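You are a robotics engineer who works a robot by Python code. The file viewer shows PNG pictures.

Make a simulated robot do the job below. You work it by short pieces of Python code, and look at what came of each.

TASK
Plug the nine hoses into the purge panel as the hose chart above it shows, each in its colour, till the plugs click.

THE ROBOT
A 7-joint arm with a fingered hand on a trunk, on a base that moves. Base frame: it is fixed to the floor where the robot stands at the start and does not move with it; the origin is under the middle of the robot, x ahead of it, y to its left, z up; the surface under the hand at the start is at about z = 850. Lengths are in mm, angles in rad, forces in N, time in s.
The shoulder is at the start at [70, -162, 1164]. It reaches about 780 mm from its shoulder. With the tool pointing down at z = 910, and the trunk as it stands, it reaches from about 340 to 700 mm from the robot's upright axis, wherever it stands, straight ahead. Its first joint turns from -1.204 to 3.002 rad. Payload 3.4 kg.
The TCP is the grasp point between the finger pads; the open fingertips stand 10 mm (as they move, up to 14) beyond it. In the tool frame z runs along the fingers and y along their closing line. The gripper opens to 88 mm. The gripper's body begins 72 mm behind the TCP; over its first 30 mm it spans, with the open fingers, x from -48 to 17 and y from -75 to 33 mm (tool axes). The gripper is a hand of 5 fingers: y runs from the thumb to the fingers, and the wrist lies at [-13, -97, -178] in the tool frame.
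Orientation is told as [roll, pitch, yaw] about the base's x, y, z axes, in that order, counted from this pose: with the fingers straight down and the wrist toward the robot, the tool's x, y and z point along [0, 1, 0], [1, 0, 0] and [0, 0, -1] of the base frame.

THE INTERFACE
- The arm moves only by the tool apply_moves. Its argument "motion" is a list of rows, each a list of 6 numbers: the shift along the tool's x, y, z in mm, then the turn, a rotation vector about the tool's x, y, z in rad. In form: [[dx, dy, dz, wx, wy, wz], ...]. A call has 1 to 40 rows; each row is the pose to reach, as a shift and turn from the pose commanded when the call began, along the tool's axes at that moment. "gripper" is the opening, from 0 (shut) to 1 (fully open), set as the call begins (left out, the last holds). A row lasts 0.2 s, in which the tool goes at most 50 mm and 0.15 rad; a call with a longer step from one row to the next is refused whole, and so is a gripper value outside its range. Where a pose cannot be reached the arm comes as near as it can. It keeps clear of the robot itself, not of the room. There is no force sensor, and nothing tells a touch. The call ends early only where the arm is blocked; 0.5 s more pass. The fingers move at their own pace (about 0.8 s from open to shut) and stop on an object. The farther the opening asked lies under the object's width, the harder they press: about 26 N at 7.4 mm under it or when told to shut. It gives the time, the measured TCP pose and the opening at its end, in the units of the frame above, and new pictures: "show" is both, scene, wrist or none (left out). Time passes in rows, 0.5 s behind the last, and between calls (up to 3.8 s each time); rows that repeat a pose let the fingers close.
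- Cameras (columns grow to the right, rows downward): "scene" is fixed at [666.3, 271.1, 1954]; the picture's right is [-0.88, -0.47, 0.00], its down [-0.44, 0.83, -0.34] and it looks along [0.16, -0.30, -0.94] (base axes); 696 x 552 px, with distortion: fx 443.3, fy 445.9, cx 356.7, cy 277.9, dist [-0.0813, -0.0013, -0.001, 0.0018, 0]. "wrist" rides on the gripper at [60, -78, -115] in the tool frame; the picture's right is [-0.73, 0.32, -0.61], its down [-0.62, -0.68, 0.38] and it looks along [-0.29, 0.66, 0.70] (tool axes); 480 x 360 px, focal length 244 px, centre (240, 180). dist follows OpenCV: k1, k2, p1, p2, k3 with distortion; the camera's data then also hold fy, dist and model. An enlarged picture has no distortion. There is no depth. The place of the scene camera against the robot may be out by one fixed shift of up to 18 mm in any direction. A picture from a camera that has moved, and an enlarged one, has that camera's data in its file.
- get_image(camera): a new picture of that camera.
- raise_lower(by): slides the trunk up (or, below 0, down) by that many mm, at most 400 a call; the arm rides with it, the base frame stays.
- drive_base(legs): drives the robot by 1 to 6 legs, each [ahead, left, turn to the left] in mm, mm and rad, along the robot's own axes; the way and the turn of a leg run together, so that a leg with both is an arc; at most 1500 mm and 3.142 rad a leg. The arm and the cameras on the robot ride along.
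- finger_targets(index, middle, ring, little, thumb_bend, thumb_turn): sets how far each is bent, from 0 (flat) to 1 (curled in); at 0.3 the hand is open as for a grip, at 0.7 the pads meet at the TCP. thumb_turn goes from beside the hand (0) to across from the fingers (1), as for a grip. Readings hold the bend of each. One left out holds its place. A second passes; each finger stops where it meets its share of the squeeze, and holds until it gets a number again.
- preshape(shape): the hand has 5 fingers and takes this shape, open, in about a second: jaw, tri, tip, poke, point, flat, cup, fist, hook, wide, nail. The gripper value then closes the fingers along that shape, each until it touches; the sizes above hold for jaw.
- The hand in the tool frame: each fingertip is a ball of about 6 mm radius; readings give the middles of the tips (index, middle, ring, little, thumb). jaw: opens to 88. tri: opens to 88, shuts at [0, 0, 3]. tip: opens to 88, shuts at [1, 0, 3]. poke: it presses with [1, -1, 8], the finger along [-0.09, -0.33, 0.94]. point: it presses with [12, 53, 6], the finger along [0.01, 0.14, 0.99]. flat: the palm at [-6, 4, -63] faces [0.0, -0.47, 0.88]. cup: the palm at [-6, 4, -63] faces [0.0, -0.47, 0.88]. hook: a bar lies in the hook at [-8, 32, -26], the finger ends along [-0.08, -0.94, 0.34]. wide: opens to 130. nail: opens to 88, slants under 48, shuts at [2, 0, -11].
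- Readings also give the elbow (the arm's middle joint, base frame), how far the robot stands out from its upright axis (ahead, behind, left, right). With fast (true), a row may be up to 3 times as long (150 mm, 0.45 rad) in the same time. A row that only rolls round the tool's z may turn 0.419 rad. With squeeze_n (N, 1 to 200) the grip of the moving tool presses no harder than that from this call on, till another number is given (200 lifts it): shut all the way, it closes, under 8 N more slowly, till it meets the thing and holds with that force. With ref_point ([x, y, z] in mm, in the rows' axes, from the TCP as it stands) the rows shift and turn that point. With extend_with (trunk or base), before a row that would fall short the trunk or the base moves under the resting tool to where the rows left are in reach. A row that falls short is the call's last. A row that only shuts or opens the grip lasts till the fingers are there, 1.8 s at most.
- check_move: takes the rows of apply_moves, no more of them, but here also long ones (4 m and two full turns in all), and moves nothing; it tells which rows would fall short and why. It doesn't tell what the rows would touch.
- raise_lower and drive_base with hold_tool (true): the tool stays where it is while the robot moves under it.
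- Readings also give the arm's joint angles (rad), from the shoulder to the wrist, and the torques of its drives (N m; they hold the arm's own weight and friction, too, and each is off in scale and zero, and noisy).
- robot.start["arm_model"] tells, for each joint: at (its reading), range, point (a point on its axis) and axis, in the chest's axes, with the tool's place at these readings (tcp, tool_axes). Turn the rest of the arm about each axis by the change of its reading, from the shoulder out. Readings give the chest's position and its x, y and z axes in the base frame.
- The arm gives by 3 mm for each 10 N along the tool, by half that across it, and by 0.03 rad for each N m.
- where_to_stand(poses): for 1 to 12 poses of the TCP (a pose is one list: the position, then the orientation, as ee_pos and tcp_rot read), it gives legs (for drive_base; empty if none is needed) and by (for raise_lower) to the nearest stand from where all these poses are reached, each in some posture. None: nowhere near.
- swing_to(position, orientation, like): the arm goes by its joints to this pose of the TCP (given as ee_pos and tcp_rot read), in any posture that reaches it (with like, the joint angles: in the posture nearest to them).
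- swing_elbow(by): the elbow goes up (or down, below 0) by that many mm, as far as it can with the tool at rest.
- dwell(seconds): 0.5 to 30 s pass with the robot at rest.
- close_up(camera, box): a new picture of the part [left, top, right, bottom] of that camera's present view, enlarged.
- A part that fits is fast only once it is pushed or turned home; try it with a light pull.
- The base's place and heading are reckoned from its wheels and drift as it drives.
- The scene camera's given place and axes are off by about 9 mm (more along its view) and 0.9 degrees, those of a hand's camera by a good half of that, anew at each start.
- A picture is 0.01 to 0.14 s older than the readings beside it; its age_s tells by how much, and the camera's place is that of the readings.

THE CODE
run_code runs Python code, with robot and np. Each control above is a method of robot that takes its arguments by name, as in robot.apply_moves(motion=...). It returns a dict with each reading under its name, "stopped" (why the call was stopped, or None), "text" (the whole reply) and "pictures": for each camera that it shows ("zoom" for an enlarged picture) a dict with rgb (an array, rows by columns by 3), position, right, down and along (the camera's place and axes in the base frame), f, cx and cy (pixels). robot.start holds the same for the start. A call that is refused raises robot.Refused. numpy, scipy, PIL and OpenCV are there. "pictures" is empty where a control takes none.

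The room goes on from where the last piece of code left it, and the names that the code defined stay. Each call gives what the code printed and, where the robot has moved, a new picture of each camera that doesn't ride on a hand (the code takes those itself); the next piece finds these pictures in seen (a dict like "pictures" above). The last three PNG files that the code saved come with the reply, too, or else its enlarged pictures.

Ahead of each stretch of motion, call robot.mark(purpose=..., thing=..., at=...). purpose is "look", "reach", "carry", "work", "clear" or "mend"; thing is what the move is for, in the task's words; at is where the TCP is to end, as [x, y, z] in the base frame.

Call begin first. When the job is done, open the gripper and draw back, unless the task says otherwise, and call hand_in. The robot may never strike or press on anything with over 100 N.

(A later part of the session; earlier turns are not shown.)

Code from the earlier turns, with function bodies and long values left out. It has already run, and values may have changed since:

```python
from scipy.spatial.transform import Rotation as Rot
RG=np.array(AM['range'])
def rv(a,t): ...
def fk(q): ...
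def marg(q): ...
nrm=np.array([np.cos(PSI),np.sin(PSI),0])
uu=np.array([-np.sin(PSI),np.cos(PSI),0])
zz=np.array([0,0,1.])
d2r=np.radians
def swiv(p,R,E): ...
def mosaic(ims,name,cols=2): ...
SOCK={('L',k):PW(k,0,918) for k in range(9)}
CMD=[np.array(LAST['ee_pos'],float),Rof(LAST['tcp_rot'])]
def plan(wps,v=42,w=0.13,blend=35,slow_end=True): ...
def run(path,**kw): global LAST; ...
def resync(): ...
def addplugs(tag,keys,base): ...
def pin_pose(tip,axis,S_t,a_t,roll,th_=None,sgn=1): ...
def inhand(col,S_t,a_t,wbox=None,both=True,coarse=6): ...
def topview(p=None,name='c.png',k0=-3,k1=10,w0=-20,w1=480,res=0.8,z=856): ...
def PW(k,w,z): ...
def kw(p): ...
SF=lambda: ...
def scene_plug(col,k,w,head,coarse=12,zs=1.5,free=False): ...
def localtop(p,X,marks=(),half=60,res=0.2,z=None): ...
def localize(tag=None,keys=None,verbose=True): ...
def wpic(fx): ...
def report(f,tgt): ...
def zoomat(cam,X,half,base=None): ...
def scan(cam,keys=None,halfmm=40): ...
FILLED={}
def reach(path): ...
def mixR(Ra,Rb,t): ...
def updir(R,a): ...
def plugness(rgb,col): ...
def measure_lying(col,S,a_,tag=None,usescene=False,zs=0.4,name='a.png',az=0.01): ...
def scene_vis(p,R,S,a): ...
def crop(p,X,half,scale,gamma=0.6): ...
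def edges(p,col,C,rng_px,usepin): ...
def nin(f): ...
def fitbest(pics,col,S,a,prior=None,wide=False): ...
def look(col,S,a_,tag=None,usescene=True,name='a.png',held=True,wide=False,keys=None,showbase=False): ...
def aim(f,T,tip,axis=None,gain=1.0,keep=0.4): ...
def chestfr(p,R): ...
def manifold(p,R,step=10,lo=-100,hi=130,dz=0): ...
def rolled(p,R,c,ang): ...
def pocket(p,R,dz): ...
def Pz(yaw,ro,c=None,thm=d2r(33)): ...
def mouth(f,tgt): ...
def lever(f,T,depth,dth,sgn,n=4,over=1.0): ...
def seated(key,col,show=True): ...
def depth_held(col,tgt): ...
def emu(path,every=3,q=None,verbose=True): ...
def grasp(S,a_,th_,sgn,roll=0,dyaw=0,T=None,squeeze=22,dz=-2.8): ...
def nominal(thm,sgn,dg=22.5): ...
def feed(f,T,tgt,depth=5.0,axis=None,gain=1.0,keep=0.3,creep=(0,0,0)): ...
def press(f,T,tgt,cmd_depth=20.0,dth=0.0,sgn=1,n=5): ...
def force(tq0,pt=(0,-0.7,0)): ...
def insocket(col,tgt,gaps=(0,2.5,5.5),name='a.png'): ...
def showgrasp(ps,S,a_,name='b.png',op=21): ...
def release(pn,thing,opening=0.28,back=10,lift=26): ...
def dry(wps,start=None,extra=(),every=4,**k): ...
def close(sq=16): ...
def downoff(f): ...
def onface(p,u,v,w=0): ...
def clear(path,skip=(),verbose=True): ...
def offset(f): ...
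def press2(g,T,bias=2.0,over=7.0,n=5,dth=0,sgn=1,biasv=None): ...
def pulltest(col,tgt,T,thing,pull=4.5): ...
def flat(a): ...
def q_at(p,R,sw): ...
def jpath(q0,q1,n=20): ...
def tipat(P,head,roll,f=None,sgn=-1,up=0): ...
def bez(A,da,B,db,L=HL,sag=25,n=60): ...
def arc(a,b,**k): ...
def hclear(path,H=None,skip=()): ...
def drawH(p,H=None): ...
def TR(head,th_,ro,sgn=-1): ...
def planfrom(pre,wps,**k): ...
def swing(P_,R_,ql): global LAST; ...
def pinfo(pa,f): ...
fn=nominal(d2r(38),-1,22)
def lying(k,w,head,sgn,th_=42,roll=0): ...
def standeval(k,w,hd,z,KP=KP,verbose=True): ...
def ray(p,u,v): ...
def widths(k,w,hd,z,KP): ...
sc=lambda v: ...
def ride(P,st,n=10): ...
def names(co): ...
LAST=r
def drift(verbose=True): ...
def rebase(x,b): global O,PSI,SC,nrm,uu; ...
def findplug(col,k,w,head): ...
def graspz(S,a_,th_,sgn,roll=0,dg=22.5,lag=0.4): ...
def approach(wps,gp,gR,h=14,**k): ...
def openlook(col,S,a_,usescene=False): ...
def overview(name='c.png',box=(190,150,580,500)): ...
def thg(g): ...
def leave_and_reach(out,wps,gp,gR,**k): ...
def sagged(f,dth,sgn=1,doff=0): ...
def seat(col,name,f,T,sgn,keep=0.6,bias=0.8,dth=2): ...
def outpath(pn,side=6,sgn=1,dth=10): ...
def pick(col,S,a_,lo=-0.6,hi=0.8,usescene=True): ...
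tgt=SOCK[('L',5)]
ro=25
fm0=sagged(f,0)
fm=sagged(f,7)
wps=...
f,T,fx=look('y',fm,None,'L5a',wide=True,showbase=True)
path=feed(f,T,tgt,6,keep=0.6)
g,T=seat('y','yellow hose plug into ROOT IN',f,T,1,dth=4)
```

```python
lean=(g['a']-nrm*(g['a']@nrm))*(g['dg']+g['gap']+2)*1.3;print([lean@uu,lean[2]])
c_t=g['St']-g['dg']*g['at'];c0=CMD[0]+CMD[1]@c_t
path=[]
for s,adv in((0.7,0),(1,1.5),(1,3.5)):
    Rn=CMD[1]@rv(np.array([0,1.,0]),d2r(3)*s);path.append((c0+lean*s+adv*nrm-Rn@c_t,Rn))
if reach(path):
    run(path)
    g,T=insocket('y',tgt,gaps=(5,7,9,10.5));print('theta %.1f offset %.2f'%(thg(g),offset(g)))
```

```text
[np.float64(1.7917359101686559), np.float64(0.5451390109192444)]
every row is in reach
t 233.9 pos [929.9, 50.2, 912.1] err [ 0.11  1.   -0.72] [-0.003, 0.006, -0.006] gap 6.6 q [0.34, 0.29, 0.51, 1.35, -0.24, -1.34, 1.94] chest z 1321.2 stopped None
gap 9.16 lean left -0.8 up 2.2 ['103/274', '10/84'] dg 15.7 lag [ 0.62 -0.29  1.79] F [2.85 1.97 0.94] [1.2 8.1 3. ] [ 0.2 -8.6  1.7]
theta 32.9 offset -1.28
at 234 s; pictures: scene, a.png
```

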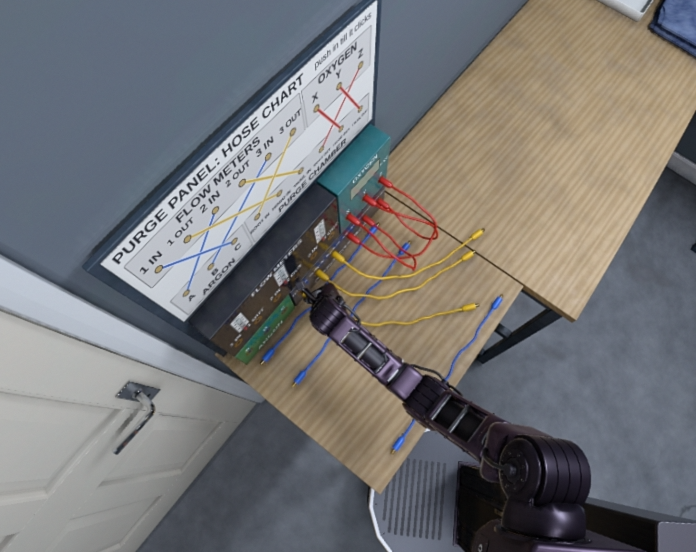

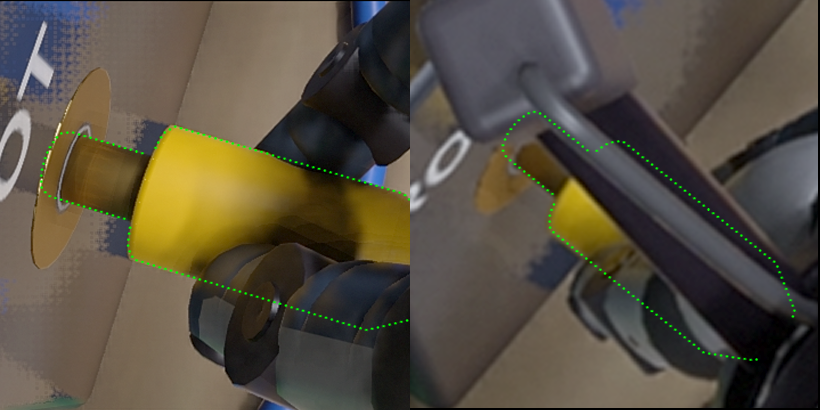

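```python
path=press2(g,T,over=8.0,n=6,dth=d2r(2),sgn=1,biasv=0.6*uu-0.3*zz);clear(path)
if reach(path):
    robot.mark(purpose='work',thing='press yellow hose plug home in ROOT IN',at=path[-1][0].round().tolist())
    run(path)
    g,T=insocket('y',tgt,gaps=(0,2.5,5.5,8));print('theta %.1f offset %.2f'%(thg(g),offset(g)));clear([T])
```

```text
6 rows {'panel': (-1.8, 5, 'tTip'), 'table': (56.5, 5, 'iDIP'), 'plugs': (15.8, 0, 'iPIP', ('L', 4))}
every row is in reach
t 235.7 pos [939.6, 48.1, 913.4] err [-6.92  1.53 -0.09] [-0.004, 0.01, -0.011] gap 6.4 q [0.38, 0.29, 0.51, 1.28, -0.26, -1.29, 1.96] chest z 1322.5 stopped None
gap 3.85 lean left 2.8 up 5.0 ['81/274', '10/85'] dg 12.4 lag [6.71 1.08 1.5 ] F [16.55  3.65 -0.68] [1.2 8.1 3. ] [-5.2 -7.8  1.1]
theta 33.7 offset -2.60
1 rows {'panel': (4.7, 0, 'tTip'), 'table': (55.2, 0, 'iDIP'), 'plugs': (14.6, 0, 'iPIP', ('L', 4))}
at 236 s; pictures: scene, a.png
```

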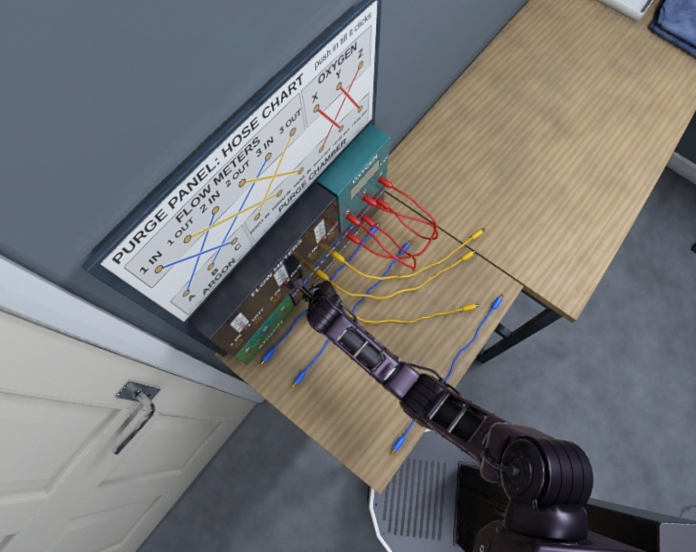

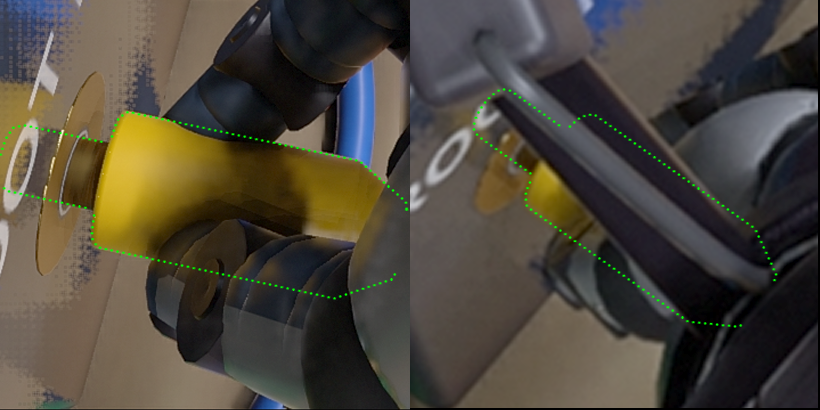

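```python
pn=T[0]-1.5*nrm
robot.mark(purpose='mend',thing='grip on the yellow hose plug in ROOT IN',at=(pn-9*nrm).round().tolist())
run([(pn,CMD[1]),(pn,CMD[1]),(pn-5*nrm,CMD[1]),(pn-10*nrm,CMD[1])],gripper=0.25)
g,T=insocket('y',tgt,gaps=(2,4,6,8));print('theta %.1f offset %.2f'%(thg(g),offset(g)),'side',(g['St']-g['dg']*g['at'])[1]);clear([T])
c_=T[0]+T[1]@np.array([0.9,-0.8,3.0])-tgt;print('pinch from socket axis: left %.2f up %.2f depth %.2f'%(c_@uu,c_[2],c_@nrm))
```

```text
t 237.0 pos [929.0, 50.4, 912.1] err [0.61 1.79 0.1 ] [-0.002, 0.003, -0.004] gap 21.8 q [0.32, 0.28, 0.5, 1.37, -0.24, -1.31, 1.98] chest z 1321.6 stopped None
gap 3.70 lean left 0.4 up 3.6 ['199/272', '13/85'] dg 21.1 lag [-0.47 -1.14  1.14] F [-0.22  0.11 -0.76] [-0.1 18.1  3.8] [  0.3 -18.4   3.2]
theta 34.3 offset -1.58 side 1.5406460998049656
1 rows {'panel': (15.9, 0, 'tTip'), 'table': (54.0, 0, 'iDIP'), 'plugs': (14.9, 0, 'iPIP', ('L', 4))}
pinch from socket axis: left 1.19 up 0.68 depth -24.45
at 237 s; pictures: scene, a.png
```

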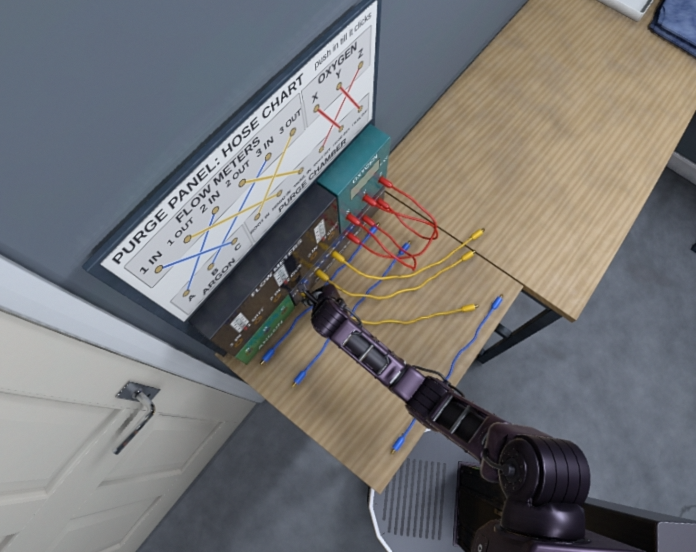

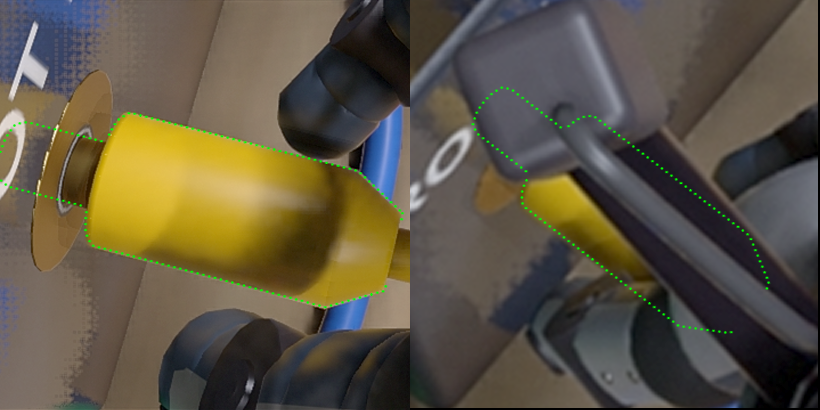

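```python
run([(CMD[0]-1.5*uu-1.9*zz-1.5*nrm,CMD[1])])
close(16)
g,T=insocket('y',tgt,gaps=(2,4,6),name='b.png');print('theta %.1f offset %.2f'%(thg(g),offset(g)),'side',(g['St']-g['dg']*g['at'])[1])
if g['dg']>19 and abs(offset(g))<1.6:
    path=press2(g,T,bias=0.5,over=8.0,n=5,sgn=1);clear(path)
    robot.mark(purpose='work',thing='press yellow hose plug home in ROOT IN',at=path[-1][0].round().tolist())
    run(path)
    g,T=insocket('y',tgt,gaps=(0,2.5,4));print('theta %.1f offset %.2f'%(thg(g),offset(g)));clear([T])
```

```text
t 237.6 pos [927.3, 50.1, 910.9] err [0.64 2.71 0.8 ] [-0.004, 0.003, -0.004] gap 23.5 q [0.31, 0.28, 0.5, 1.37, -0.24, -1.31, 1.97] chest z 1321.6 stopped None
t 239.3 pos [927.2, 50.4, 910.8] err [0.54 3.01 0.7 ] [-0.004, 0.003, -0.005] gap 10.6 q [0.31, 0.28, 0.5, 1.37, -0.24, -1.31, 1.97] chest z 1321.6 stopped None
[2.3, 11.0, 2.4] [-0.1, -9.7, 1.5]
gap 3.62 lean left 1.8 up 4.6 ['146/274', '12/85'] dg 22.8 lag [-0.53 -1.86  0.31] F [-0.37 -0.22  0.39] [ 2.3 11.   2.4] [-0.1 -9.7  1.5]
theta 33.9 offset -1.13 side 1.2929113406722033
5 rows {'panel': (5.8, 4, 'tTip'), 'table': (55.4, 0, 'iDIP'), 'plugs': (14.2, 0, 'iPIP', ('L', 4))}
t 240.6 pos [932.3, 48.7, 912.9] err [-6.53  2.04  0.31] [-0.003, 0.01, -0.009] gap 10.6 q [0.34, 0.3, 0.49, 1.33, -0.24, -1.31, 1.97] chest z 1321.6 stopped None
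gap 3.52 lean left 2.8 up 5.4 ['143/272', '13/85'] dg 20.1 lag [ 7.23 -0.21  1.22] F [17.29  0.76 -1.91] [ 0.3 10.9  2.7] [-2.5 -8.2  1.9]
theta 33.3 offset -2.62
1 rows {'panel': (12.8, 0, 'tTip'), 'table': (54.6, 0, 'iDIP'), 'plugs': (14.3, 0, 'iPIP', ('L', 4))}
at 241 s; pictures: scene, b.png, a.png
```

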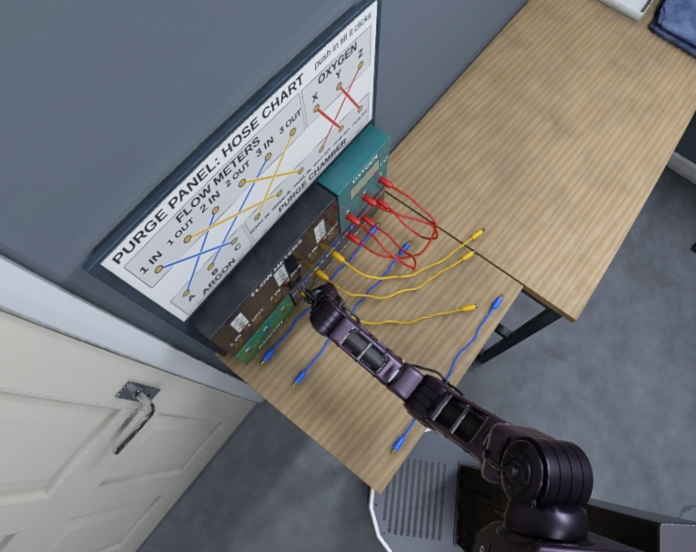

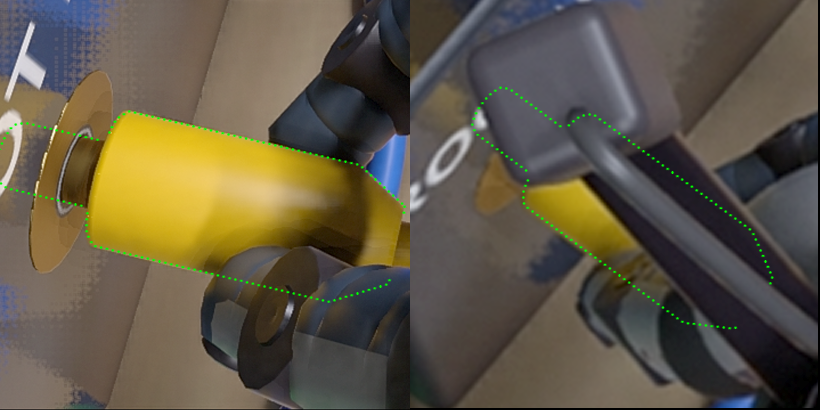

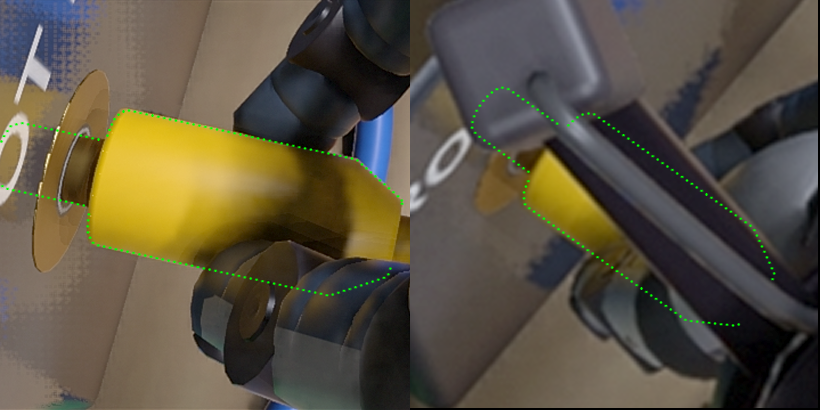

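```python
path=[(CMD[0]+1.5*uu-2.5*nrm,CMD[1]),(CMD[0]+2.6*uu-1*nrm,CMD[1]),(CMD[0]+2.6*uu+2.0*nrm,CMD[1])]
run(path)
g,T=insocket('y',tgt,gaps=(0,2,3.5));print('theta %.1f offset %.2f'%(thg(g),offset(g)));clear([T])
c_=T[0]+T[1]@np.array([0.9,-0.8,3.0])-tgt;print('pinch from socket axis: left %.2f up %.2f depth %.2f'%(c_@uu,c_[2],c_@nrm))
```

```text
t 241.7 pos [934.8, 49.3, 912.4] err [-6.44  0.42 -0.19] [-0.003, 0.01, -0.009] gap 11.0 q [0.35, 0.3, 0.49, 1.31, -0.25, -1.3, 1.98] chest z 1322.3 stopped None
gap -0.51 lean left 0.9 up 4.9 ['135/271', '12/85'] dg 20.4 lag [5.83 1.04 1.18] F [15.2   1.26 -1.27] [ 0.8 11.7  2.3] [-2.2 -8.5  2.4]
theta 32.9 offset -2.04
1 rows {'panel': (9.5, 0, 'tTip'), 'table': (54.6, 0, 'iDIP'), 'plugs': (15.4, 0, 'iPIP', ('L', 4))}
pinch from socket axis: left 1.47 up 1.21 depth -18.14
at 242 s; pictures: scene, a.png
```

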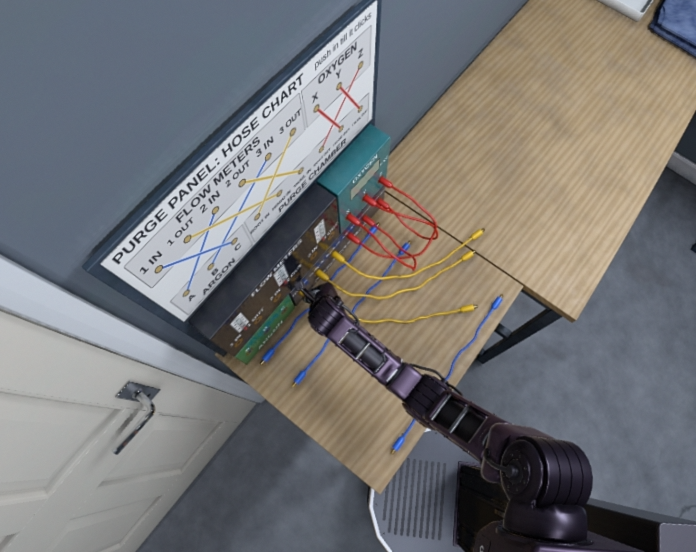

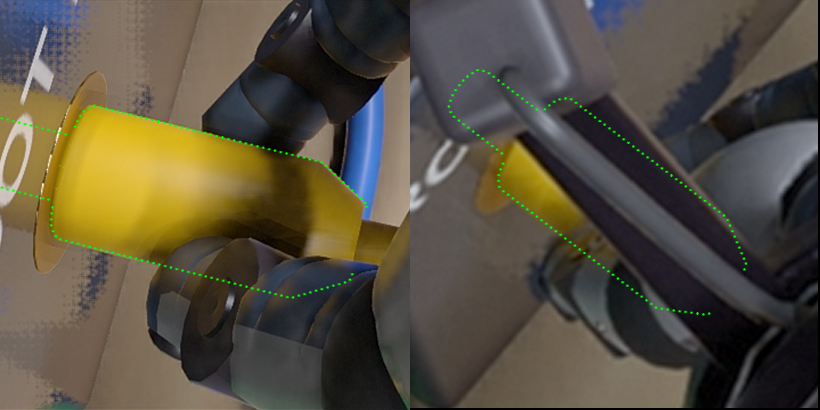

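```python
pn,g=pulltest('y',tgt,T,'yellow hose plug in ROOT IN')
if g['gap']<0.3: FILLED[('L',5)]='y'
S,a_,ps=findplug('b',7.95,27,90);showgrasp(ps,S,a_)
for ro in(0,-8,-12,-16,-20):
    gp,gR=graspz(S,a_,42,1,roll=ro,dg=22.5,lag=0.8);print(ro,end=' ');clear([(gp,gR),(gp+[0,0,30],gR)])
manifold(gp,gR,step=20,lo=-95,hi=50)
_=overview()
```

```text
t 242.5 pos [931.6, 52.2, 911.6] err [2.69 2.24 0.2 ] [-0.004, 0.001, -0.003] gap 11.0 q [0.32, 0.28, 0.5, 1.36, -0.25, -1.3, 1.97] chest z 1322.0 stopped None
gap -0.31 lean left -1.6 up 5.0 ['142/271', '8/85'] dg 22.0 lag [-2.5  -1.47  1.28] F [-7.56  1.39  1.1 ] [ 1.8 11.2  2.9] [  2.  -10.5   1.9]
b S [960.98 233.47 856.71] kw [ 7.96 26.93] head 90.2 [ 0.17  0.99 -0.  ] ['85/89']
0 2 rows {'panel': (-11.5, 0, 'iPIP'), 'table': (6.0, 0, 'little'), 'plugs': (40.7, 0, 'wring', ('L', 5))}
-8 2 rows {'panel': (-7.1, 0, 'iPIP'), 'table': (6.4, 0, 'little'), 'plugs': (43.9, 0, 'wring', ('L', 5))}
-12 2 rows {'panel': (-4.7, 0, 'iPIP'), 'table': (6.4, 0, 'tIP'), 'plugs': (45.9, 0, 'wring', ('L', 5))}
-16 2 rows {'panel': (-2.2, 0, 'iPIP'), 'table': (4.1, 0, 'tIP'), 'plugs': (48.1, 0, 'wring', ('L', 5))}
-20 2 rows {'panel': (0.4, 1, 'iDIP'), 'table': (1.9, 0, 'tIP'), 'plugs': (50.6, 0, 'wring', ('L', 5))}
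  -93 [ 0.35  0.22  0.65  0.84  1.34 -0.7  -0.9 ] 0.62 elbow z 1051
  -73 [ 0.29  0.34  0.34  0.84  1.63 -0.55 -0.88] 0.74 elbow z 1053
  -53 [ 0.26  0.46  0.03  0.84  2.02 -0.4  -0.97] 0.81 elbow z 1063
  -33 [ 0.28  0.59 -0.3   0.84  2.63 -0.29 -1.28] 0.23 elbow z 1080
  -13 [ 0.36  0.71 -0.67  0.84 -2.79 -0.27 -1.85] 0.07 elbow z 1100
    7 [ 0.5   0.79 -1.09  0.84 -2.12 -0.37 -2.23] 0.74 elbow z 1122
   27 [ 0.68  0.83 -1.55  0.84 -1.7  -0.52 -2.34] 0.66 elbow z 1144
   47 [ 0.87  0.8  -2.01  0.84 -1.39 -0.67 -2.34] 0.56 elbow z 1162
at 243 s; pictures: scene, a.png, b.png, c.png
```

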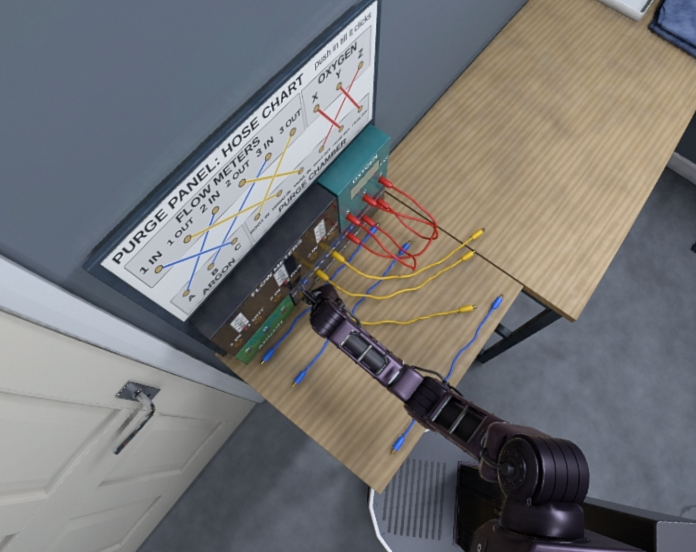

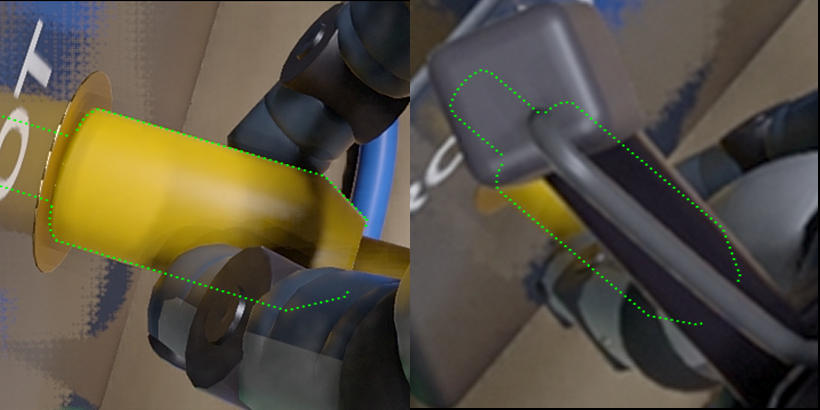

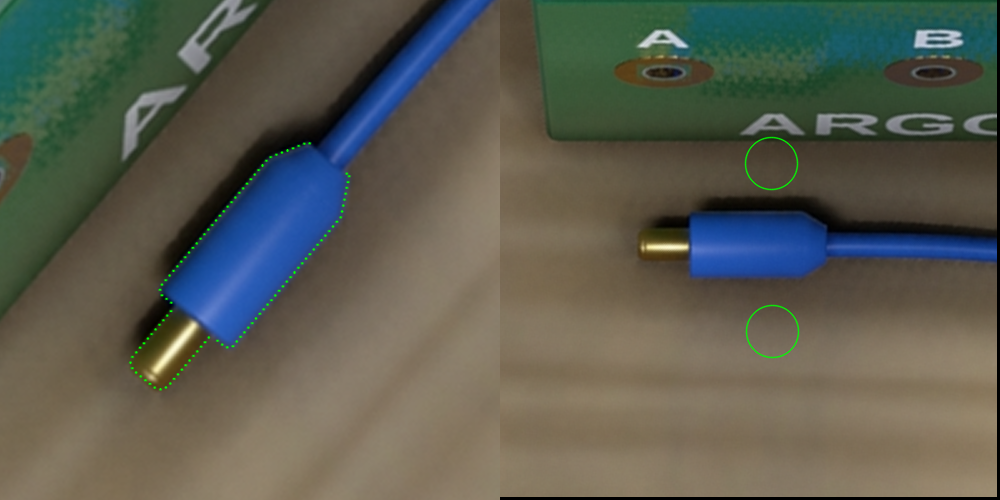

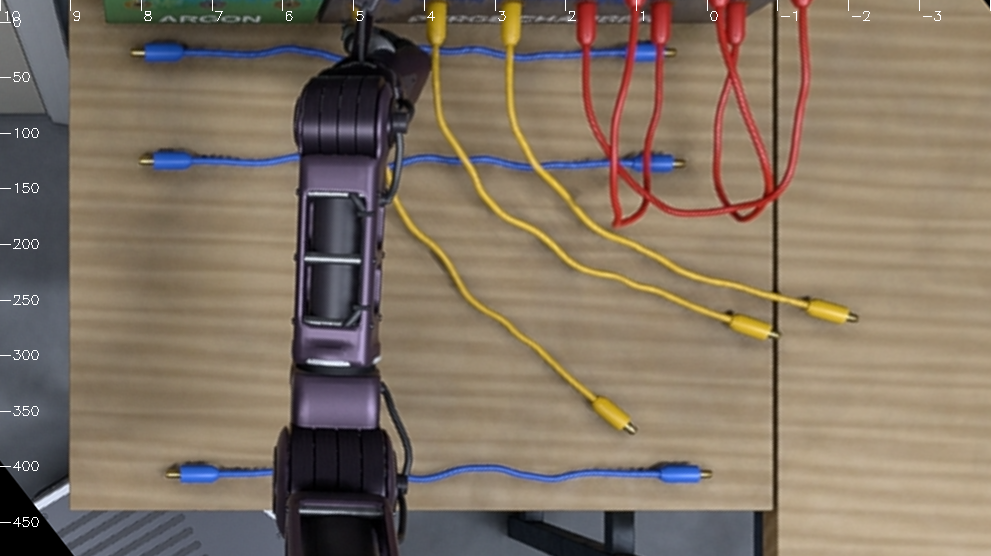

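```python
S,a_,ps=findplug('y',1.2,362,-128);showgrasp(ps,S,a_)
gp,gR=graspz(S,a_,42,-1,dg=22,lag=1.0);print(gp)
manifold(gp,gR,step=15,lo=-110,hi=50)
out=outpath(pn,side=0)
p2=leave_and_reach(out,[(PW(4.3,150,965),mixR(out[-1][1],gR,0.35)),(gp+[0,0,50],gR)],gp,gR)
clear(out+p2,skip=[('L',5)]);hclear(out+p2);ok=reach(out+p2);emu(out+p2,3)
for ro in(-30,-40,-50,-65):
    P_=tipat(SOCK[('U',3)]+14*nrm,0,ro,fn);print(ro,scene_vis(*tipat(SOCK[('U',3)]-12*nrm,0,ro,fn),SOCK[('U',3)]-24*nrm,nrm),scene_vis(*P_,SOCK[('U',3)],nrm));clear([P_]);hclear([P_]);manifold(*P_,step=20,lo=-70,hi=30)
```

```text
y S [ 558.11 -134.73  856.7 ] kw [  1.18 361.08] head -129.4 [-0.76 -0.65 -0.  ] ['79/80']
[ 576.19 -119.56  859.48]
 -110 [ 0.19 -0.18  1.48  1.77 -0.74 -0.8  -0.31] 0.22 elbow z 1020
  -95 [ 0.01 -0.15  1.26  1.77 -0.73 -0.94 -0.1 ] 0.25 elbow z 1013
  -80 [-0.16 -0.07  1.06  1.77 -0.68 -1.08  0.1 ] 0.33 elbow z 1014
  -65 [-0.32  0.03  0.87  1.77 -0.61 -1.21  0.29] 0.20 elbow z 1024
  -50 [-0.45  0.17  0.7   1.77 -0.52 -1.33  0.48] 0.08 elbow z 1041
  -35 [-0.56  0.32  0.54  1.77 -0.41 -1.43  0.68] -0.01 elbow z 1065
  -20 [-0.65  0.48  0.4   1.77 -0.29 -1.5   0.88] -0.09 elbow z 1093
   -5 [-0.72  0.66  0.25  1.77 -0.15 -1.55  1.09] -0.14 elbow z 1125
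   10 [-0.77  0.84  0.1   1.77 -0.01 -1.57  1.31] -0.15 elbow z 1157
   25 [-0.77  1.03 -0.08  1.77  0.14 -1.55  1.52] -0.14 elbow z 1187
   40 [-0.68  1.21 -0.35  1.77  0.28 -1.51  1.74] -0.09 elbow z 1214
24 rows {'panel': (11.6, 0, 'tTip'), 'table': (12.6, 23, 'iDIP'), 'plugs': (15.0, 0, 'iPIP', ('L', 4))}
hoses {'r2': (54.8, 15, 'iPIP'), 'r7': (101.7, 17, 'iPIP'), 'r4': (75.9, 16, 'iPIP')}
every row is in reach
  row 3 [ 0.28  0.27  0.51  1.44 -0.25 -1.29  2.01] err 0.0 swivel -84
  row 6 [ 0.22  0.17  0.62  1.67 -0.32 -1.38  1.78] err 0.0 swivel -89
  row 9 [ 0.46 -0.12  1.03  1.88 -0.62 -1.4   0.95] err 0.0 swivel -120
  row 12 [ 0.46 -0.14  1.15  1.97 -0.71 -1.4   0.5 ] err 0.0 swivel -122
  row 15 [ 0.27 -0.1   1.14  2.   -0.68 -1.4   0.23] err 0.0 swivel -110
  row 18 [-0.06 -0.02  1.02  1.99 -0.6  -1.4   0.15] err 0.0 swivel -87
  row 21 [-0.45  0.15  0.75  1.88 -0.5  -1.4   0.38] err 0.0 swivel -52
  row 24 [-0.52  0.26  0.6   1.77 -0.46 -1.39  0.6 ] err 0.0 swivel -41
-30 [12.  5.  2.] [ 9.  5. -1.]
1 rows {'panel': (10.0, 0, 'little'), 'table': (155.6, 0, 'iDIP'), 'plugs': (32.9, 0, 'tTip', ('U', 2))}
hoses {'r2': (39.9, 0, 'tTip'), 'r7': (102.4, 0, 'tTip'), 'r4': (113.5, 0, 'tTip')}
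  -55 [ 0.17  0.85  0.52  1.29  0.87 -1.37 -1.99] 0.04 elbow z 1135
  -35 [ 0.03  1.02  0.34  1.29  1.1  -1.18 -1.86] 0.23 elbow z 1170
  -15 [-0.07  1.21  0.13  1.29  1.32 -0.97 -1.77] 0.44 elbow z 1215
    5 [-0.06  1.4  -0.17  1.29  1.56 -0.75 -1.73] 0.66 elbow z 1264
   25 [ 1.72  1.51 -2.23  1.29  1.88 -0.53 -1.78] 0.33 elbow z 1312
-40 [19. 14.  6.] [18. 10.  1.]
1 rows {'panel': (10.0, 0, 'little'), 'table': (150.7, 0, 'iDIP'), 'plugs': (35.3, 0, 'tTip', ('U', 2))}
hoses {'r2': (42.1, 0, 'tTip'), 'r7': (104.4, 0, 'tTip'), 'r4': (112.3, 0, 'iTip')}
  -52 [ 0.16  0.83  0.45  1.37  0.7  -1.38 -1.94] 0.04 elbow z 1130
  -32 [ 0.05  1.02  0.26  1.37  0.91 -1.21 -1.77] 0.21 elbow z 1169
  -12 [-0.02  1.22  0.03  1.37  1.1  -1.01 -1.62] 0.41 elbow z 1217
    8 [ 0.13  1.42 -0.4   1.37  1.29 -0.79 -1.51] 0.63 elbow z 1269
   28 [ 1.92  1.46 -2.46  1.37  1.49 -0.55 -1.44] 0.10 elbow z 1319
-50 [27. 17.  9.] [21. 12.  4.]
1 rows {'panel': (10.0, 0, 'little'), 'table': (145.9, 0, 'iDIP'), 'plugs': (38.0, 0, 'tTip', ('U', 2))}
hoses {'r2': (44.7, 0, 'tTip'), 'r7': (106.8, 0, 'tTip'), 'r4': (109.0, 0, 'iTip')}
  -51 [ 0.17  0.81  0.37  1.42  0.52 -1.39 -1.9 ] 0.03 elbow z 1125
  -31 [ 0.08  1.01  0.16  1.42  0.72 -1.25 -1.69] 0.17 elbow z 1166
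  -11 [ 0.07  1.22 -0.12  1.42  0.89 -1.07 -1.51] 0.34 elbow z 1217
    9 [ 0.42  1.42 -0.74  1.42  1.05 -0.87 -1.34] 0.55 elbow z 1271
   29 [ 1.88  1.41 -2.46  1.42  1.19 -0.65 -1.19] 0.11 elbow z 1322
-65 [27. 17.  8.] [24. 14.  6.]
1 rows {'panel': (10.0, 0, 'little'), 'table': (139.4, 0, 'iDIP'), 'plugs': (42.5, 0, 'tTip', ('U', 2))}
hoses {'r2': (49.1, 0, 'tTip'), 'r7': (111.1, 0, 'tTip'), 'r4': (104.4, 0, 'iTip')}
  -68 [ 0.29  0.58  0.45  1.45  0.04 -1.44 -2.11] -0.03 elbow z 1089
  -48 [ 0.2   0.78  0.24  1.45  0.25 -1.41 -1.86] 0.00 elbow z 1118
  -28 [ 0.16  0.99 -0.01  1.45  0.45 -1.32 -1.62] 0.09 elbow z 1160
   -8 [ 0.25  1.2  -0.37  1.45  0.62 -1.2  -1.4 ] 0.22 elbow z 1212
   12 [ 0.76  1.36 -1.14  1.45  0.78 -1.04 -1.19] 0.38 elbow z 1266
at 243 s; pictures: scene, b.png
```

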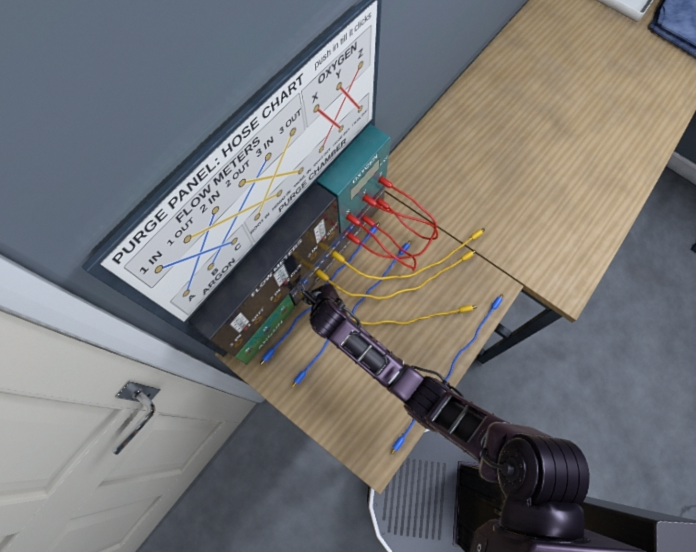

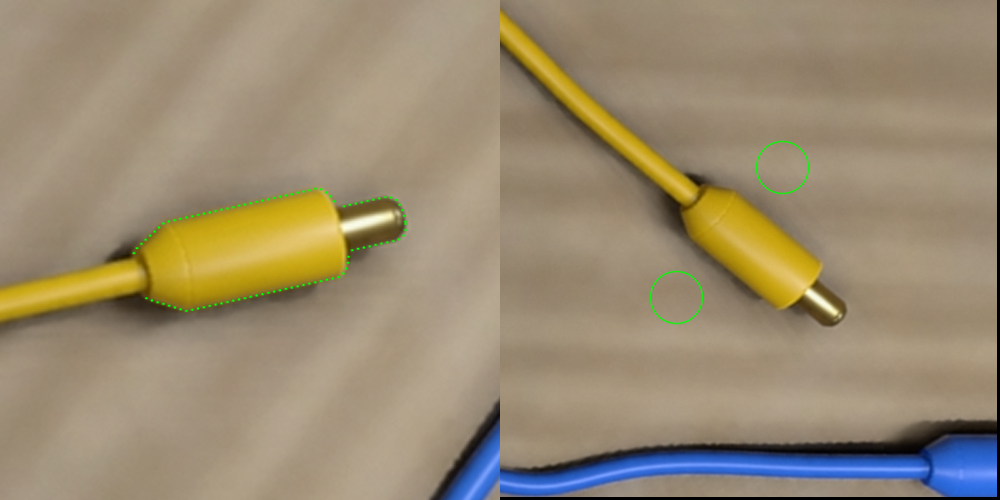

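```python
def jarc(P0_,q0,P1_,sw,bump=0,n=None,shift=(0,0,0),v=40,w=0.125):
    """rows from pose P0_ (joints q0) to P1_ along the joint-space line, lifted by bump"""
    q1_=q_at(*P1_,sw);N=60;pa,el=jpath(q0,q1_,N);pa=jpath(q0,q0,1)[0]+pa
    e0=(P0_[0]-pa[0][0],P0_[1]@pa[0][1].T);e1=(P1_[0]-pa[-1][0],P1_[1]@pa[-1][1].T);o=[]
    for i,(p,R) in enumerate(pa):
        s=i/N;o.append((p+(1-s)*e0[0]+s*e1[0]+np.sin(np.pi*s)*(bump*zz+np.array(shift,float)),mixR(e0[1],e1[1],s)@R))
    return o[6::6]
q0=emu(out,verbose=False)
for bump in(0,40):
    wp=jarc(out[-1],q0,(gp+[0,0,45],gR),-80,bump)
    p2=leave_and_reach(out,wp,gp,gR,blend=15)
    print([np.r_[kw(p),p[2]].round(1).tolist() for p,R in p2[1::3]])
    clear(out+p2,skip=[('L',5)]);hclear(out+p2);ok=reach(out+p2);q2=emu(out+p2,4)
tgt=SOCK[('U',3)];ro=-42
sv=[c.copy() for c in CMD];CMD[0],CMD[1]=gp,gR
for wps in([(gp+[0,0,30],gR),tipat(PW(0.5,290,935),-88,-3,fn,up=5),tipat(PW(1.0,160,1050),-42,-25,fn,up=12),tipat(PW(2.5,58,1040),-8,ro,fn,up=4),tipat(tgt-13*nrm,0,ro,fn)],):
    path=plan(wps);clear(path);hclear(path);emu(path,2,q=q2)
CMD[0],CMD[1]=sv
```

```text
[[4.6, 55.7, 926.4], [4.0, 103.8, 906.3], [3.4, 160.0, 891.8], [2.7, 222.8, 886.1], [2.0, 290.1, 891.7], [1.5, 345.8, 889.7], [1.5, 345.9, 859.5]]
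24 rows {'panel': (11.6, 0, 'tTip'), 'table': (12.6, 23, 'iDIP'), 'plugs': (9.8, 5, 'iTip', ('L', 4))}
hoses {'r2': (40.0, 15, 'iPIP'), 'r7': (93.2, 16, 'iPIP'), 'r4': (51.6, 14, 'iPIP')}
every row is in reach
  row 4 [ 0.22  0.24  0.52  1.54 -0.28 -1.25  2.08] err 0.0 swivel -84
  row 8 [ 0.03  0.32  0.47  1.64 -0.25 -1.31  1.79] err 0.0 swivel -70
  row 12 [-0.17  0.35  0.5   1.74 -0.28 -1.37  1.41] err 0.0 swivel -60
  row 16 [-0.3   0.24  0.66  1.84 -0.39 -1.39  0.86] err 0.0 swivel -60
  row 20 [-0.39  0.12  0.81  1.93 -0.5  -1.4   0.33] err 0.0 swivel -58
  row 24 [-0.52  0.26  0.6   1.77 -0.46 -1.39  0.6 ] err 0.0 swivel -40
[[4.6, 55.7, 938.9], [4.0, 103.8, 938.5], [3.4, 160.0, 931.5], [2.7, 222.8, 919.6], [2.0, 290.1, 908.6], [1.5, 345.8, 889.7], [1.5, 345.9, 859.5]]
24 rows {'panel': (11.6, 0, 'tTip'), 'table': (12.6, 23, 'iDIP'), 'plugs': (15.0, 0, 'iPIP', ('L', 4))}
hoses {'r2': (34.8, 15, 'iPIP'), 'r7': (89.5, 16, 'iPIP'), 'r4': (54.9, 14, 'iDIP')}
every row is in reach
  row 4 [ 0.22  0.24  0.52  1.54 -0.28 -1.25  2.08] err 0.0 swivel -84
  row 8 [ 0.09  0.26  0.56  1.72 -0.29 -1.37  1.65] err 0.0 swivel -78
  row 12 [ 0.01  0.15  0.75  1.86 -0.4  -1.39  1.03] err 0.0 swivel -82
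  row 16 [-0.17  0.12  0.82  1.93 -0.45 -1.4   0.61] err 0.0 swivel -74
  row 20 [-0.38  0.11  0.82  1.94 -0.51 -1.4   0.3 ] err 0.0 swivel -60
  row 24 [-0.52  0.26  0.6   1.77 -0.46 -1.39  0.6 ] err 0.0 swivel -40
21 rows {'panel': (37.0, 20, 'little'), 'table': (31.4, 0, 'iDIP'), 'plugs': (32.9, 19, 'tTip', ('U', 2))}
hoses {'r2': (23.7, 15, 'iTip'), 'r7': (45.2, 10, 'iTip'), 'r4': (32.0, 9, 'iTip')}
  row 2 [-0.56  0.26  0.67  1.91 -0.4  -1.4   0.45] err 0.0 swivel -40
  row 4 [-0.93  0.67  0.45  1.96 -0.16 -1.34  0.82] err 0.0 swivel 0
  row 6 [-1.06  0.7   0.53  1.98 -0.13 -1.09  0.7 ] err 0.0 swivel 7
  row 8 [-1.1   0.69  0.65  1.99 -0.02 -0.93  0.4 ] err 0.0 swivel 5
  row 10 [-1.11  0.74  0.77  2.02  0.17 -0.9   0.05] err 0.0 swivel 1
  row 12 [-1.12  0.8   0.89  2.01  0.4  -0.89 -0.32] err 0.0 swivel -2
  row 14 [-1.12  0.9   0.97  1.98  0.62 -0.9  -0.65] err 0.0 swivel -3
  row 16 [-1.13  1.06  0.93  1.91  0.75 -0.89 -0.85] err 0.0 swivel 0
  row 18 [-1.13  1.24  0.87  1.8   0.9  -0.87 -1.05] err 0.0 swivel 5
  row 20 [-1.13  1.49  0.72  1.59  1.15 -0.72 -1.24] err 0.0 swivel 17
  row 21 [-1.13  1.57  0.65  1.52  1.25 -0.65 -1.3 ] err 0.0 swivel 22
at 243 s; pictures: scene
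```

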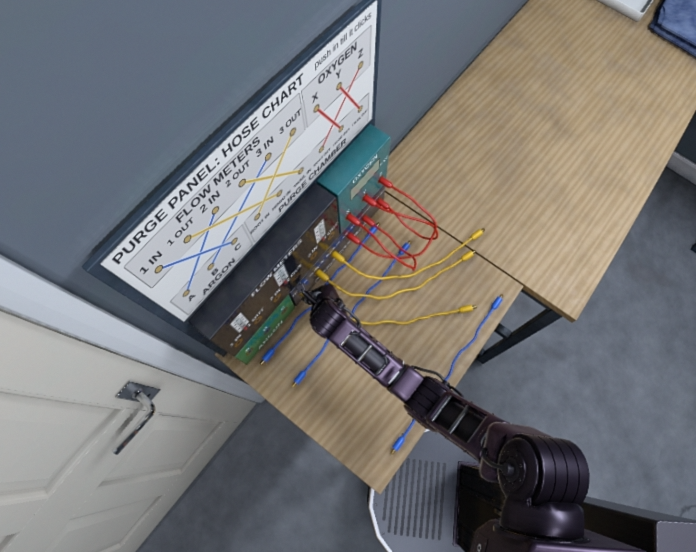

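```python
def emu(path,every=3,q=None,verbose=True,start=None):
    q=np.array(LAST['joint angles']) if q is None else q.copy();p0,R0e=start or CMD;worst=9
    for i,(p,R) in enumerate(path):
        for s in np.arange(1,7)/6:
            pt,Rt2=chestfr(p0+(p-p0)*s,mixR(R0e,R,s))
            for it in range(3):
                x,Rx,P,A=fk(q);e=np.r_[(pt-x)/300,Rot.from_matrix(Rt2@Rx.T).as_rotvec()];J=np.r_[np.cross(A,x-P).T/300,A.T]
                dq=J.T@np.linalg.solve(J@J.T+2e-4*np.eye(6),e);m=np.where(dq<0,q-RG[:,0],RG[:,1]-q)
                w=np.clip(m/0.3,0.03,1);Jw=J*w
                q=np.clip(q+w*(Jw.T@np.linalg.solve(Jw@Jw.T+2e-4*np.eye(6),e)),RG[:,0],RG[:,1])
        p0,R0e=p,R;x,Rx,P,A=fk(q);err=np.linalg.norm(x-pt);worst=min(worst,marg(q))
        if verbose and(i%every==every-1 or i==len(path)-1):print('  row',i+1,q,'err %.1f'%err,'swivel %.0f'%swiv(pt,Rt2,P[3:4])[0])
    if verbose:print('  least margin %.2f'%worst)
    return q
q0=emu(out,verbose=False)
for bump,sh in((35,(0,0,0)),(35,25*nrm-25*uu)):
    wp=jarc(out[-1],q0,(gp+[0,0,40],gR),-85,bump,shift=sh)
    p2=leave_and_reach(out,wp,gp,gR,blend=15)
    clear(out+p2,skip=[('L',5)]);hclear(out+p2);ok=reach(out+p2);q2=emu(out+p2,4)
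wps=[(gp+[0,0,30],gR),tipat(PW(0.5,290,935),-88,-3,fn,up=5),tipat(PW(1.0,160,1050),-42,-25,fn,up=12),tipat(PW(2.5,58,1040),-8,ro,fn,up=4),tipat(tgt-13*nrm,0,ro,fn)]
emu(planfrom([(gp,gR)],wps),3,q=q2,start=(gp,gR))
```

```text
24 rows {'panel': (11.6, 0, 'tTip'), 'table': (12.6, 23, 'iDIP'), 'plugs': (15.0, 0, 'iPIP', ('L', 4))}
hoses {'r2': (33.0, 15, 'iPIP'), 'r7': (88.5, 16, 'iPIP'), 'r4': (52.2, 14, 'iDIP')}
every row is in reach
  row 4 [ 0.23  0.22  0.54  1.54 -0.29 -1.25  2.05] err 0.0 swivel -85
  row 8 [ 0.08  0.27  0.55  1.7  -0.28 -1.36  1.67] err 0.0 swivel -77
  row 12 [-0.03  0.19  0.7   1.84 -0.37 -1.39  1.11] err 0.0 swivel -78
  row 16 [-0.2   0.15  0.78  1.91 -0.44 -1.39  0.68] err 0.0 swivel -71
  row 20 [-0.39  0.12  0.81  1.92 -0.5  -1.39  0.34] err 0.0 swivel -59
  row 24 [-0.4   0.11  0.77  1.77 -0.56 -1.28  0.4 ] err 0.0 swivel -56
  least margin 0.02
24 rows {'panel': (11.6, 0, 'tTip'), 'table': (12.6, 23, 'iDIP'), 'plugs': (10.0, 6, 'iTip', ('L', 4))}
hoses {'r2': (8.5, 15, 'iPIP'), 'r7': (68.8, 15, 'iPIP'), 'r4': (23.5, 14, 'iDIP')}
every row is in reach
  row 4 [ 0.23  0.22  0.54  1.54 -0.29 -1.25  2.05] err 0.0 swivel -85
  row 8 [ 0.09  0.36  0.53  1.62 -0.23 -1.33  1.71] err 0.0 swivel -72
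  row 12 [-0.07  0.37  0.62  1.71 -0.26 -1.39  1.24] err 0.0 swivel -66
  row 16 [-0.21  0.26  0.75  1.82 -0.37 -1.4   0.74] err 0.0 swivel -65
  row 20 [-0.39  0.14  0.8   1.91 -0.49 -1.4   0.35] err 0.0 swivel -58
  row 24 [-0.41  0.12  0.76  1.77 -0.56 -1.29  0.41] err 0.0 swivel -55
  least margin 0.02
  row 3 [-0.44  0.12  0.8   1.91 -0.48 -1.31  0.26] err 0.0 swivel -54
  row 6 [-0.63  0.24  0.79  1.97 -0.21 -1.11  0.08] err 0.0 swivel -37
  row 9 [-0.84  0.43  0.79  1.99  0.07 -0.94 -0.08] err 0.0 swivel -20
  row 12 [-0.99  0.68  0.84  2.02  0.32 -0.93 -0.31] err 0.0 swivel -10
  row 15 [-1.06  0.87  0.96  1.98  0.63 -0.93 -0.71] err 0.0 swivel -7
  row 18 [-1.07  1.12  0.88  1.86  0.82 -0.91 -0.97] err 0.0 swivel 0
  row 21 [-1.07  1.48  0.67  1.59  1.15 -0.72 -1.24] err 0.0 swivel 16
  row 22 [-1.08  1.57  0.6   1.52  1.25 -0.65 -1.3 ] err 0.0 swivel 22
  least margin 0.07
at 243 s; pictures: scene
```

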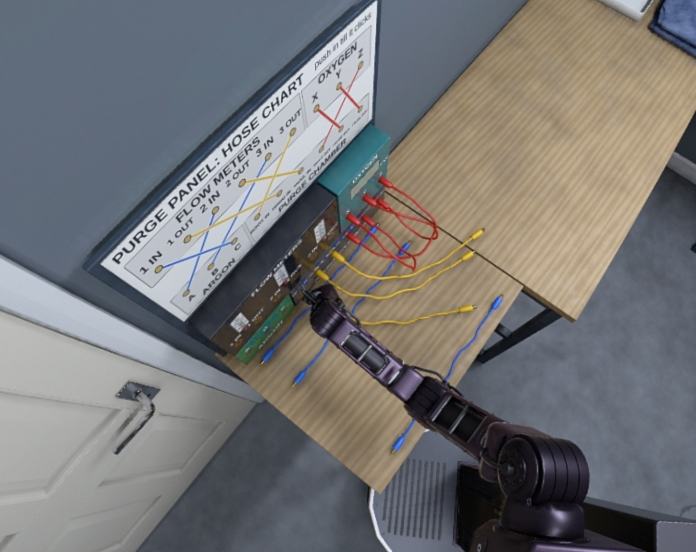

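```python
def jarc(P0_,q0,P1_,sw,bump=0,shift=(0,0,0),b6=0.0):
    q1_=q_at(*P1_,sw);N=60;Cx=np.array(LAST['chest axes']).T;pa,el=jpath(q0,q1_,N);pa=jpath(q0,q0,1)[0]+pa
    e0=(P0_[0]-pa[0][0],P0_[1]@pa[0][1].T);e1=(P1_[0]-pa[-1][0],P1_[1]@pa[-1][1].T);o=[]
    for i,(p,R) in enumerate(pa):
        s=i/N;b=np.sin(np.pi*s);ax=Cx@fk(q0+(q1_-q0)*s)[3][5];ax/=np.linalg.norm(ax)
        o.append((p+(1-s)*e0[0]+s*e1[0]+b*(bump*zz+np.array(shift,float)),rv(ax,b6*b)@mixR(e0[1],e1[1],s)@R))
    return o[6::6]
wp=jarc(out[-1],q0,(gp+[0,0,40],gR),-85,40,shift=12*uu,b6=0.25)
p2=leave_and_reach(out,wp,gp,gR,blend=15)
w=clear(out+p2,skip=[('L',5)]);hclear(out+p2);ok=reach(out+p2);q2=emu(out+p2,4)
if ok and marg(q2)>0.08:
    robot.mark(purpose='clear',thing='yellow hose plug in ROOT IN',at=out[-1][0].round().tolist())
    run(out,gripper=0.27)
    robot.mark(purpose='reach',thing='free plug of the yellow hose from ROOT IN',at=gp.round().tolist())
    run(p2)
    f,T,ok=pick('y',S,a_,lo=-0.3,hi=0.7,usescene=False)
    mosaic([seated(('L',5),'y')],'b.png',1)
```

```text
25 rows {'panel': (11.6, 0, 'tTip'), 'table': (12.6, 24, 'iDIP'), 'plugs': (15.0, 0, 'iPIP', ('L', 4))}
hoses {'r2': (46.3, 16, 'iPIP'), 'r7': (98.3, 18, 'iPIP'), 'r4': (64.0, 15, 'iDIP')}
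every row is in reach
  row 4 [ 0.23  0.22  0.54  1.54 -0.29 -1.25  2.05] err 0.0 swivel -85
  row 8 [-0.04  0.3   0.47  1.75 -0.3  -1.2   1.84] err 0.0 swivel -69
  row 12 [-0.31  0.39  0.42  1.9  -0.37 -1.25  1.61] err 0.0 swivel -51
  row 16 [-0.48  0.37  0.48  1.97 -0.41 -1.36  1.21] err 0.0 swivel -43
  row 20 [-0.45  0.18  0.7   1.95 -0.47 -1.39  0.56] err 0.0 swivel -52
  row 24 [-0.43  0.14  0.74  1.78 -0.54 -1.31  0.43] err 0.0 swivel -53
  row 25 [-0.42  0.14  0.74  1.77 -0.54 -1.31  0.44] err 0.0 swivel -53
  least margin 0.02
t 244.1 pos [921.7, 43.3, 937.5] err [1.97 2.39 0.13] [0.001, 0.001, 0.001] gap 23.8 q [0.24, 0.23, 0.54, 1.53, -0.3, -1.24, 2.05] chest z 1321.7 stopped None
t 249.4 pos [575.4, -117.3, 860.8] err [-0.79  2.26  1.32] [-0.001, 0.002, -0.001] gap 23.7 q [-0.42, 0.14, 0.72, 1.78, -0.55, -1.33, 0.44] chest z 1321.1 stopped None
sockets 0 d [-0.13  0.12  0.03 -0.14 -0.16  0.03] rms 0.00 T-CMD [-0.51  2.21  1.56] [0.0, 0.002, 0.003]
S [ 558.43 -132.67  858.38] ['105/219'] R 7.90 | tool a [-0.74 -0.    0.67] theta 42.2 dg 21.0 tips beyond axis -0.5 gap 23.7 sd [0.5  0.64 0.19 1.05 0.51]
open offset 0.21 side 0.3
t 250.8 pos [575.5, -117.2, 860.6] err [-0.69  2.36  1.12] [-0.001, 0.002, -0.001] gap 9.5 q [-0.42, 0.14, 0.72, 1.78, -0.55, -1.33, 0.44] chest z 1321.1 stopped None
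[0.1, 9.7, 3.3] [-0.7, -13.2, 1.4]
sockets 0 d [-0.16  0.14  0.05 -0.16 -0.19  0.04] rms 0.00 T-CMD [-0.35  2.33  1.42] [0.0, 0.003, 0.003]
S [ 557.16 -132.26  858.34] ['63/211'] R 7.90 | tool a [-0.74  0.05  0.67] theta 41.9 dg 22.2 tips beyond axis -1.1 gap 9.5 sd [1.55 3.86 1.28 2.85 1.69]
offset 0.10832760738806721
('L', 5) y shoulder gap -0.46 yaw -2.0 ['62/83']
at 251 s; pictures: scene, a.png, b.png
```

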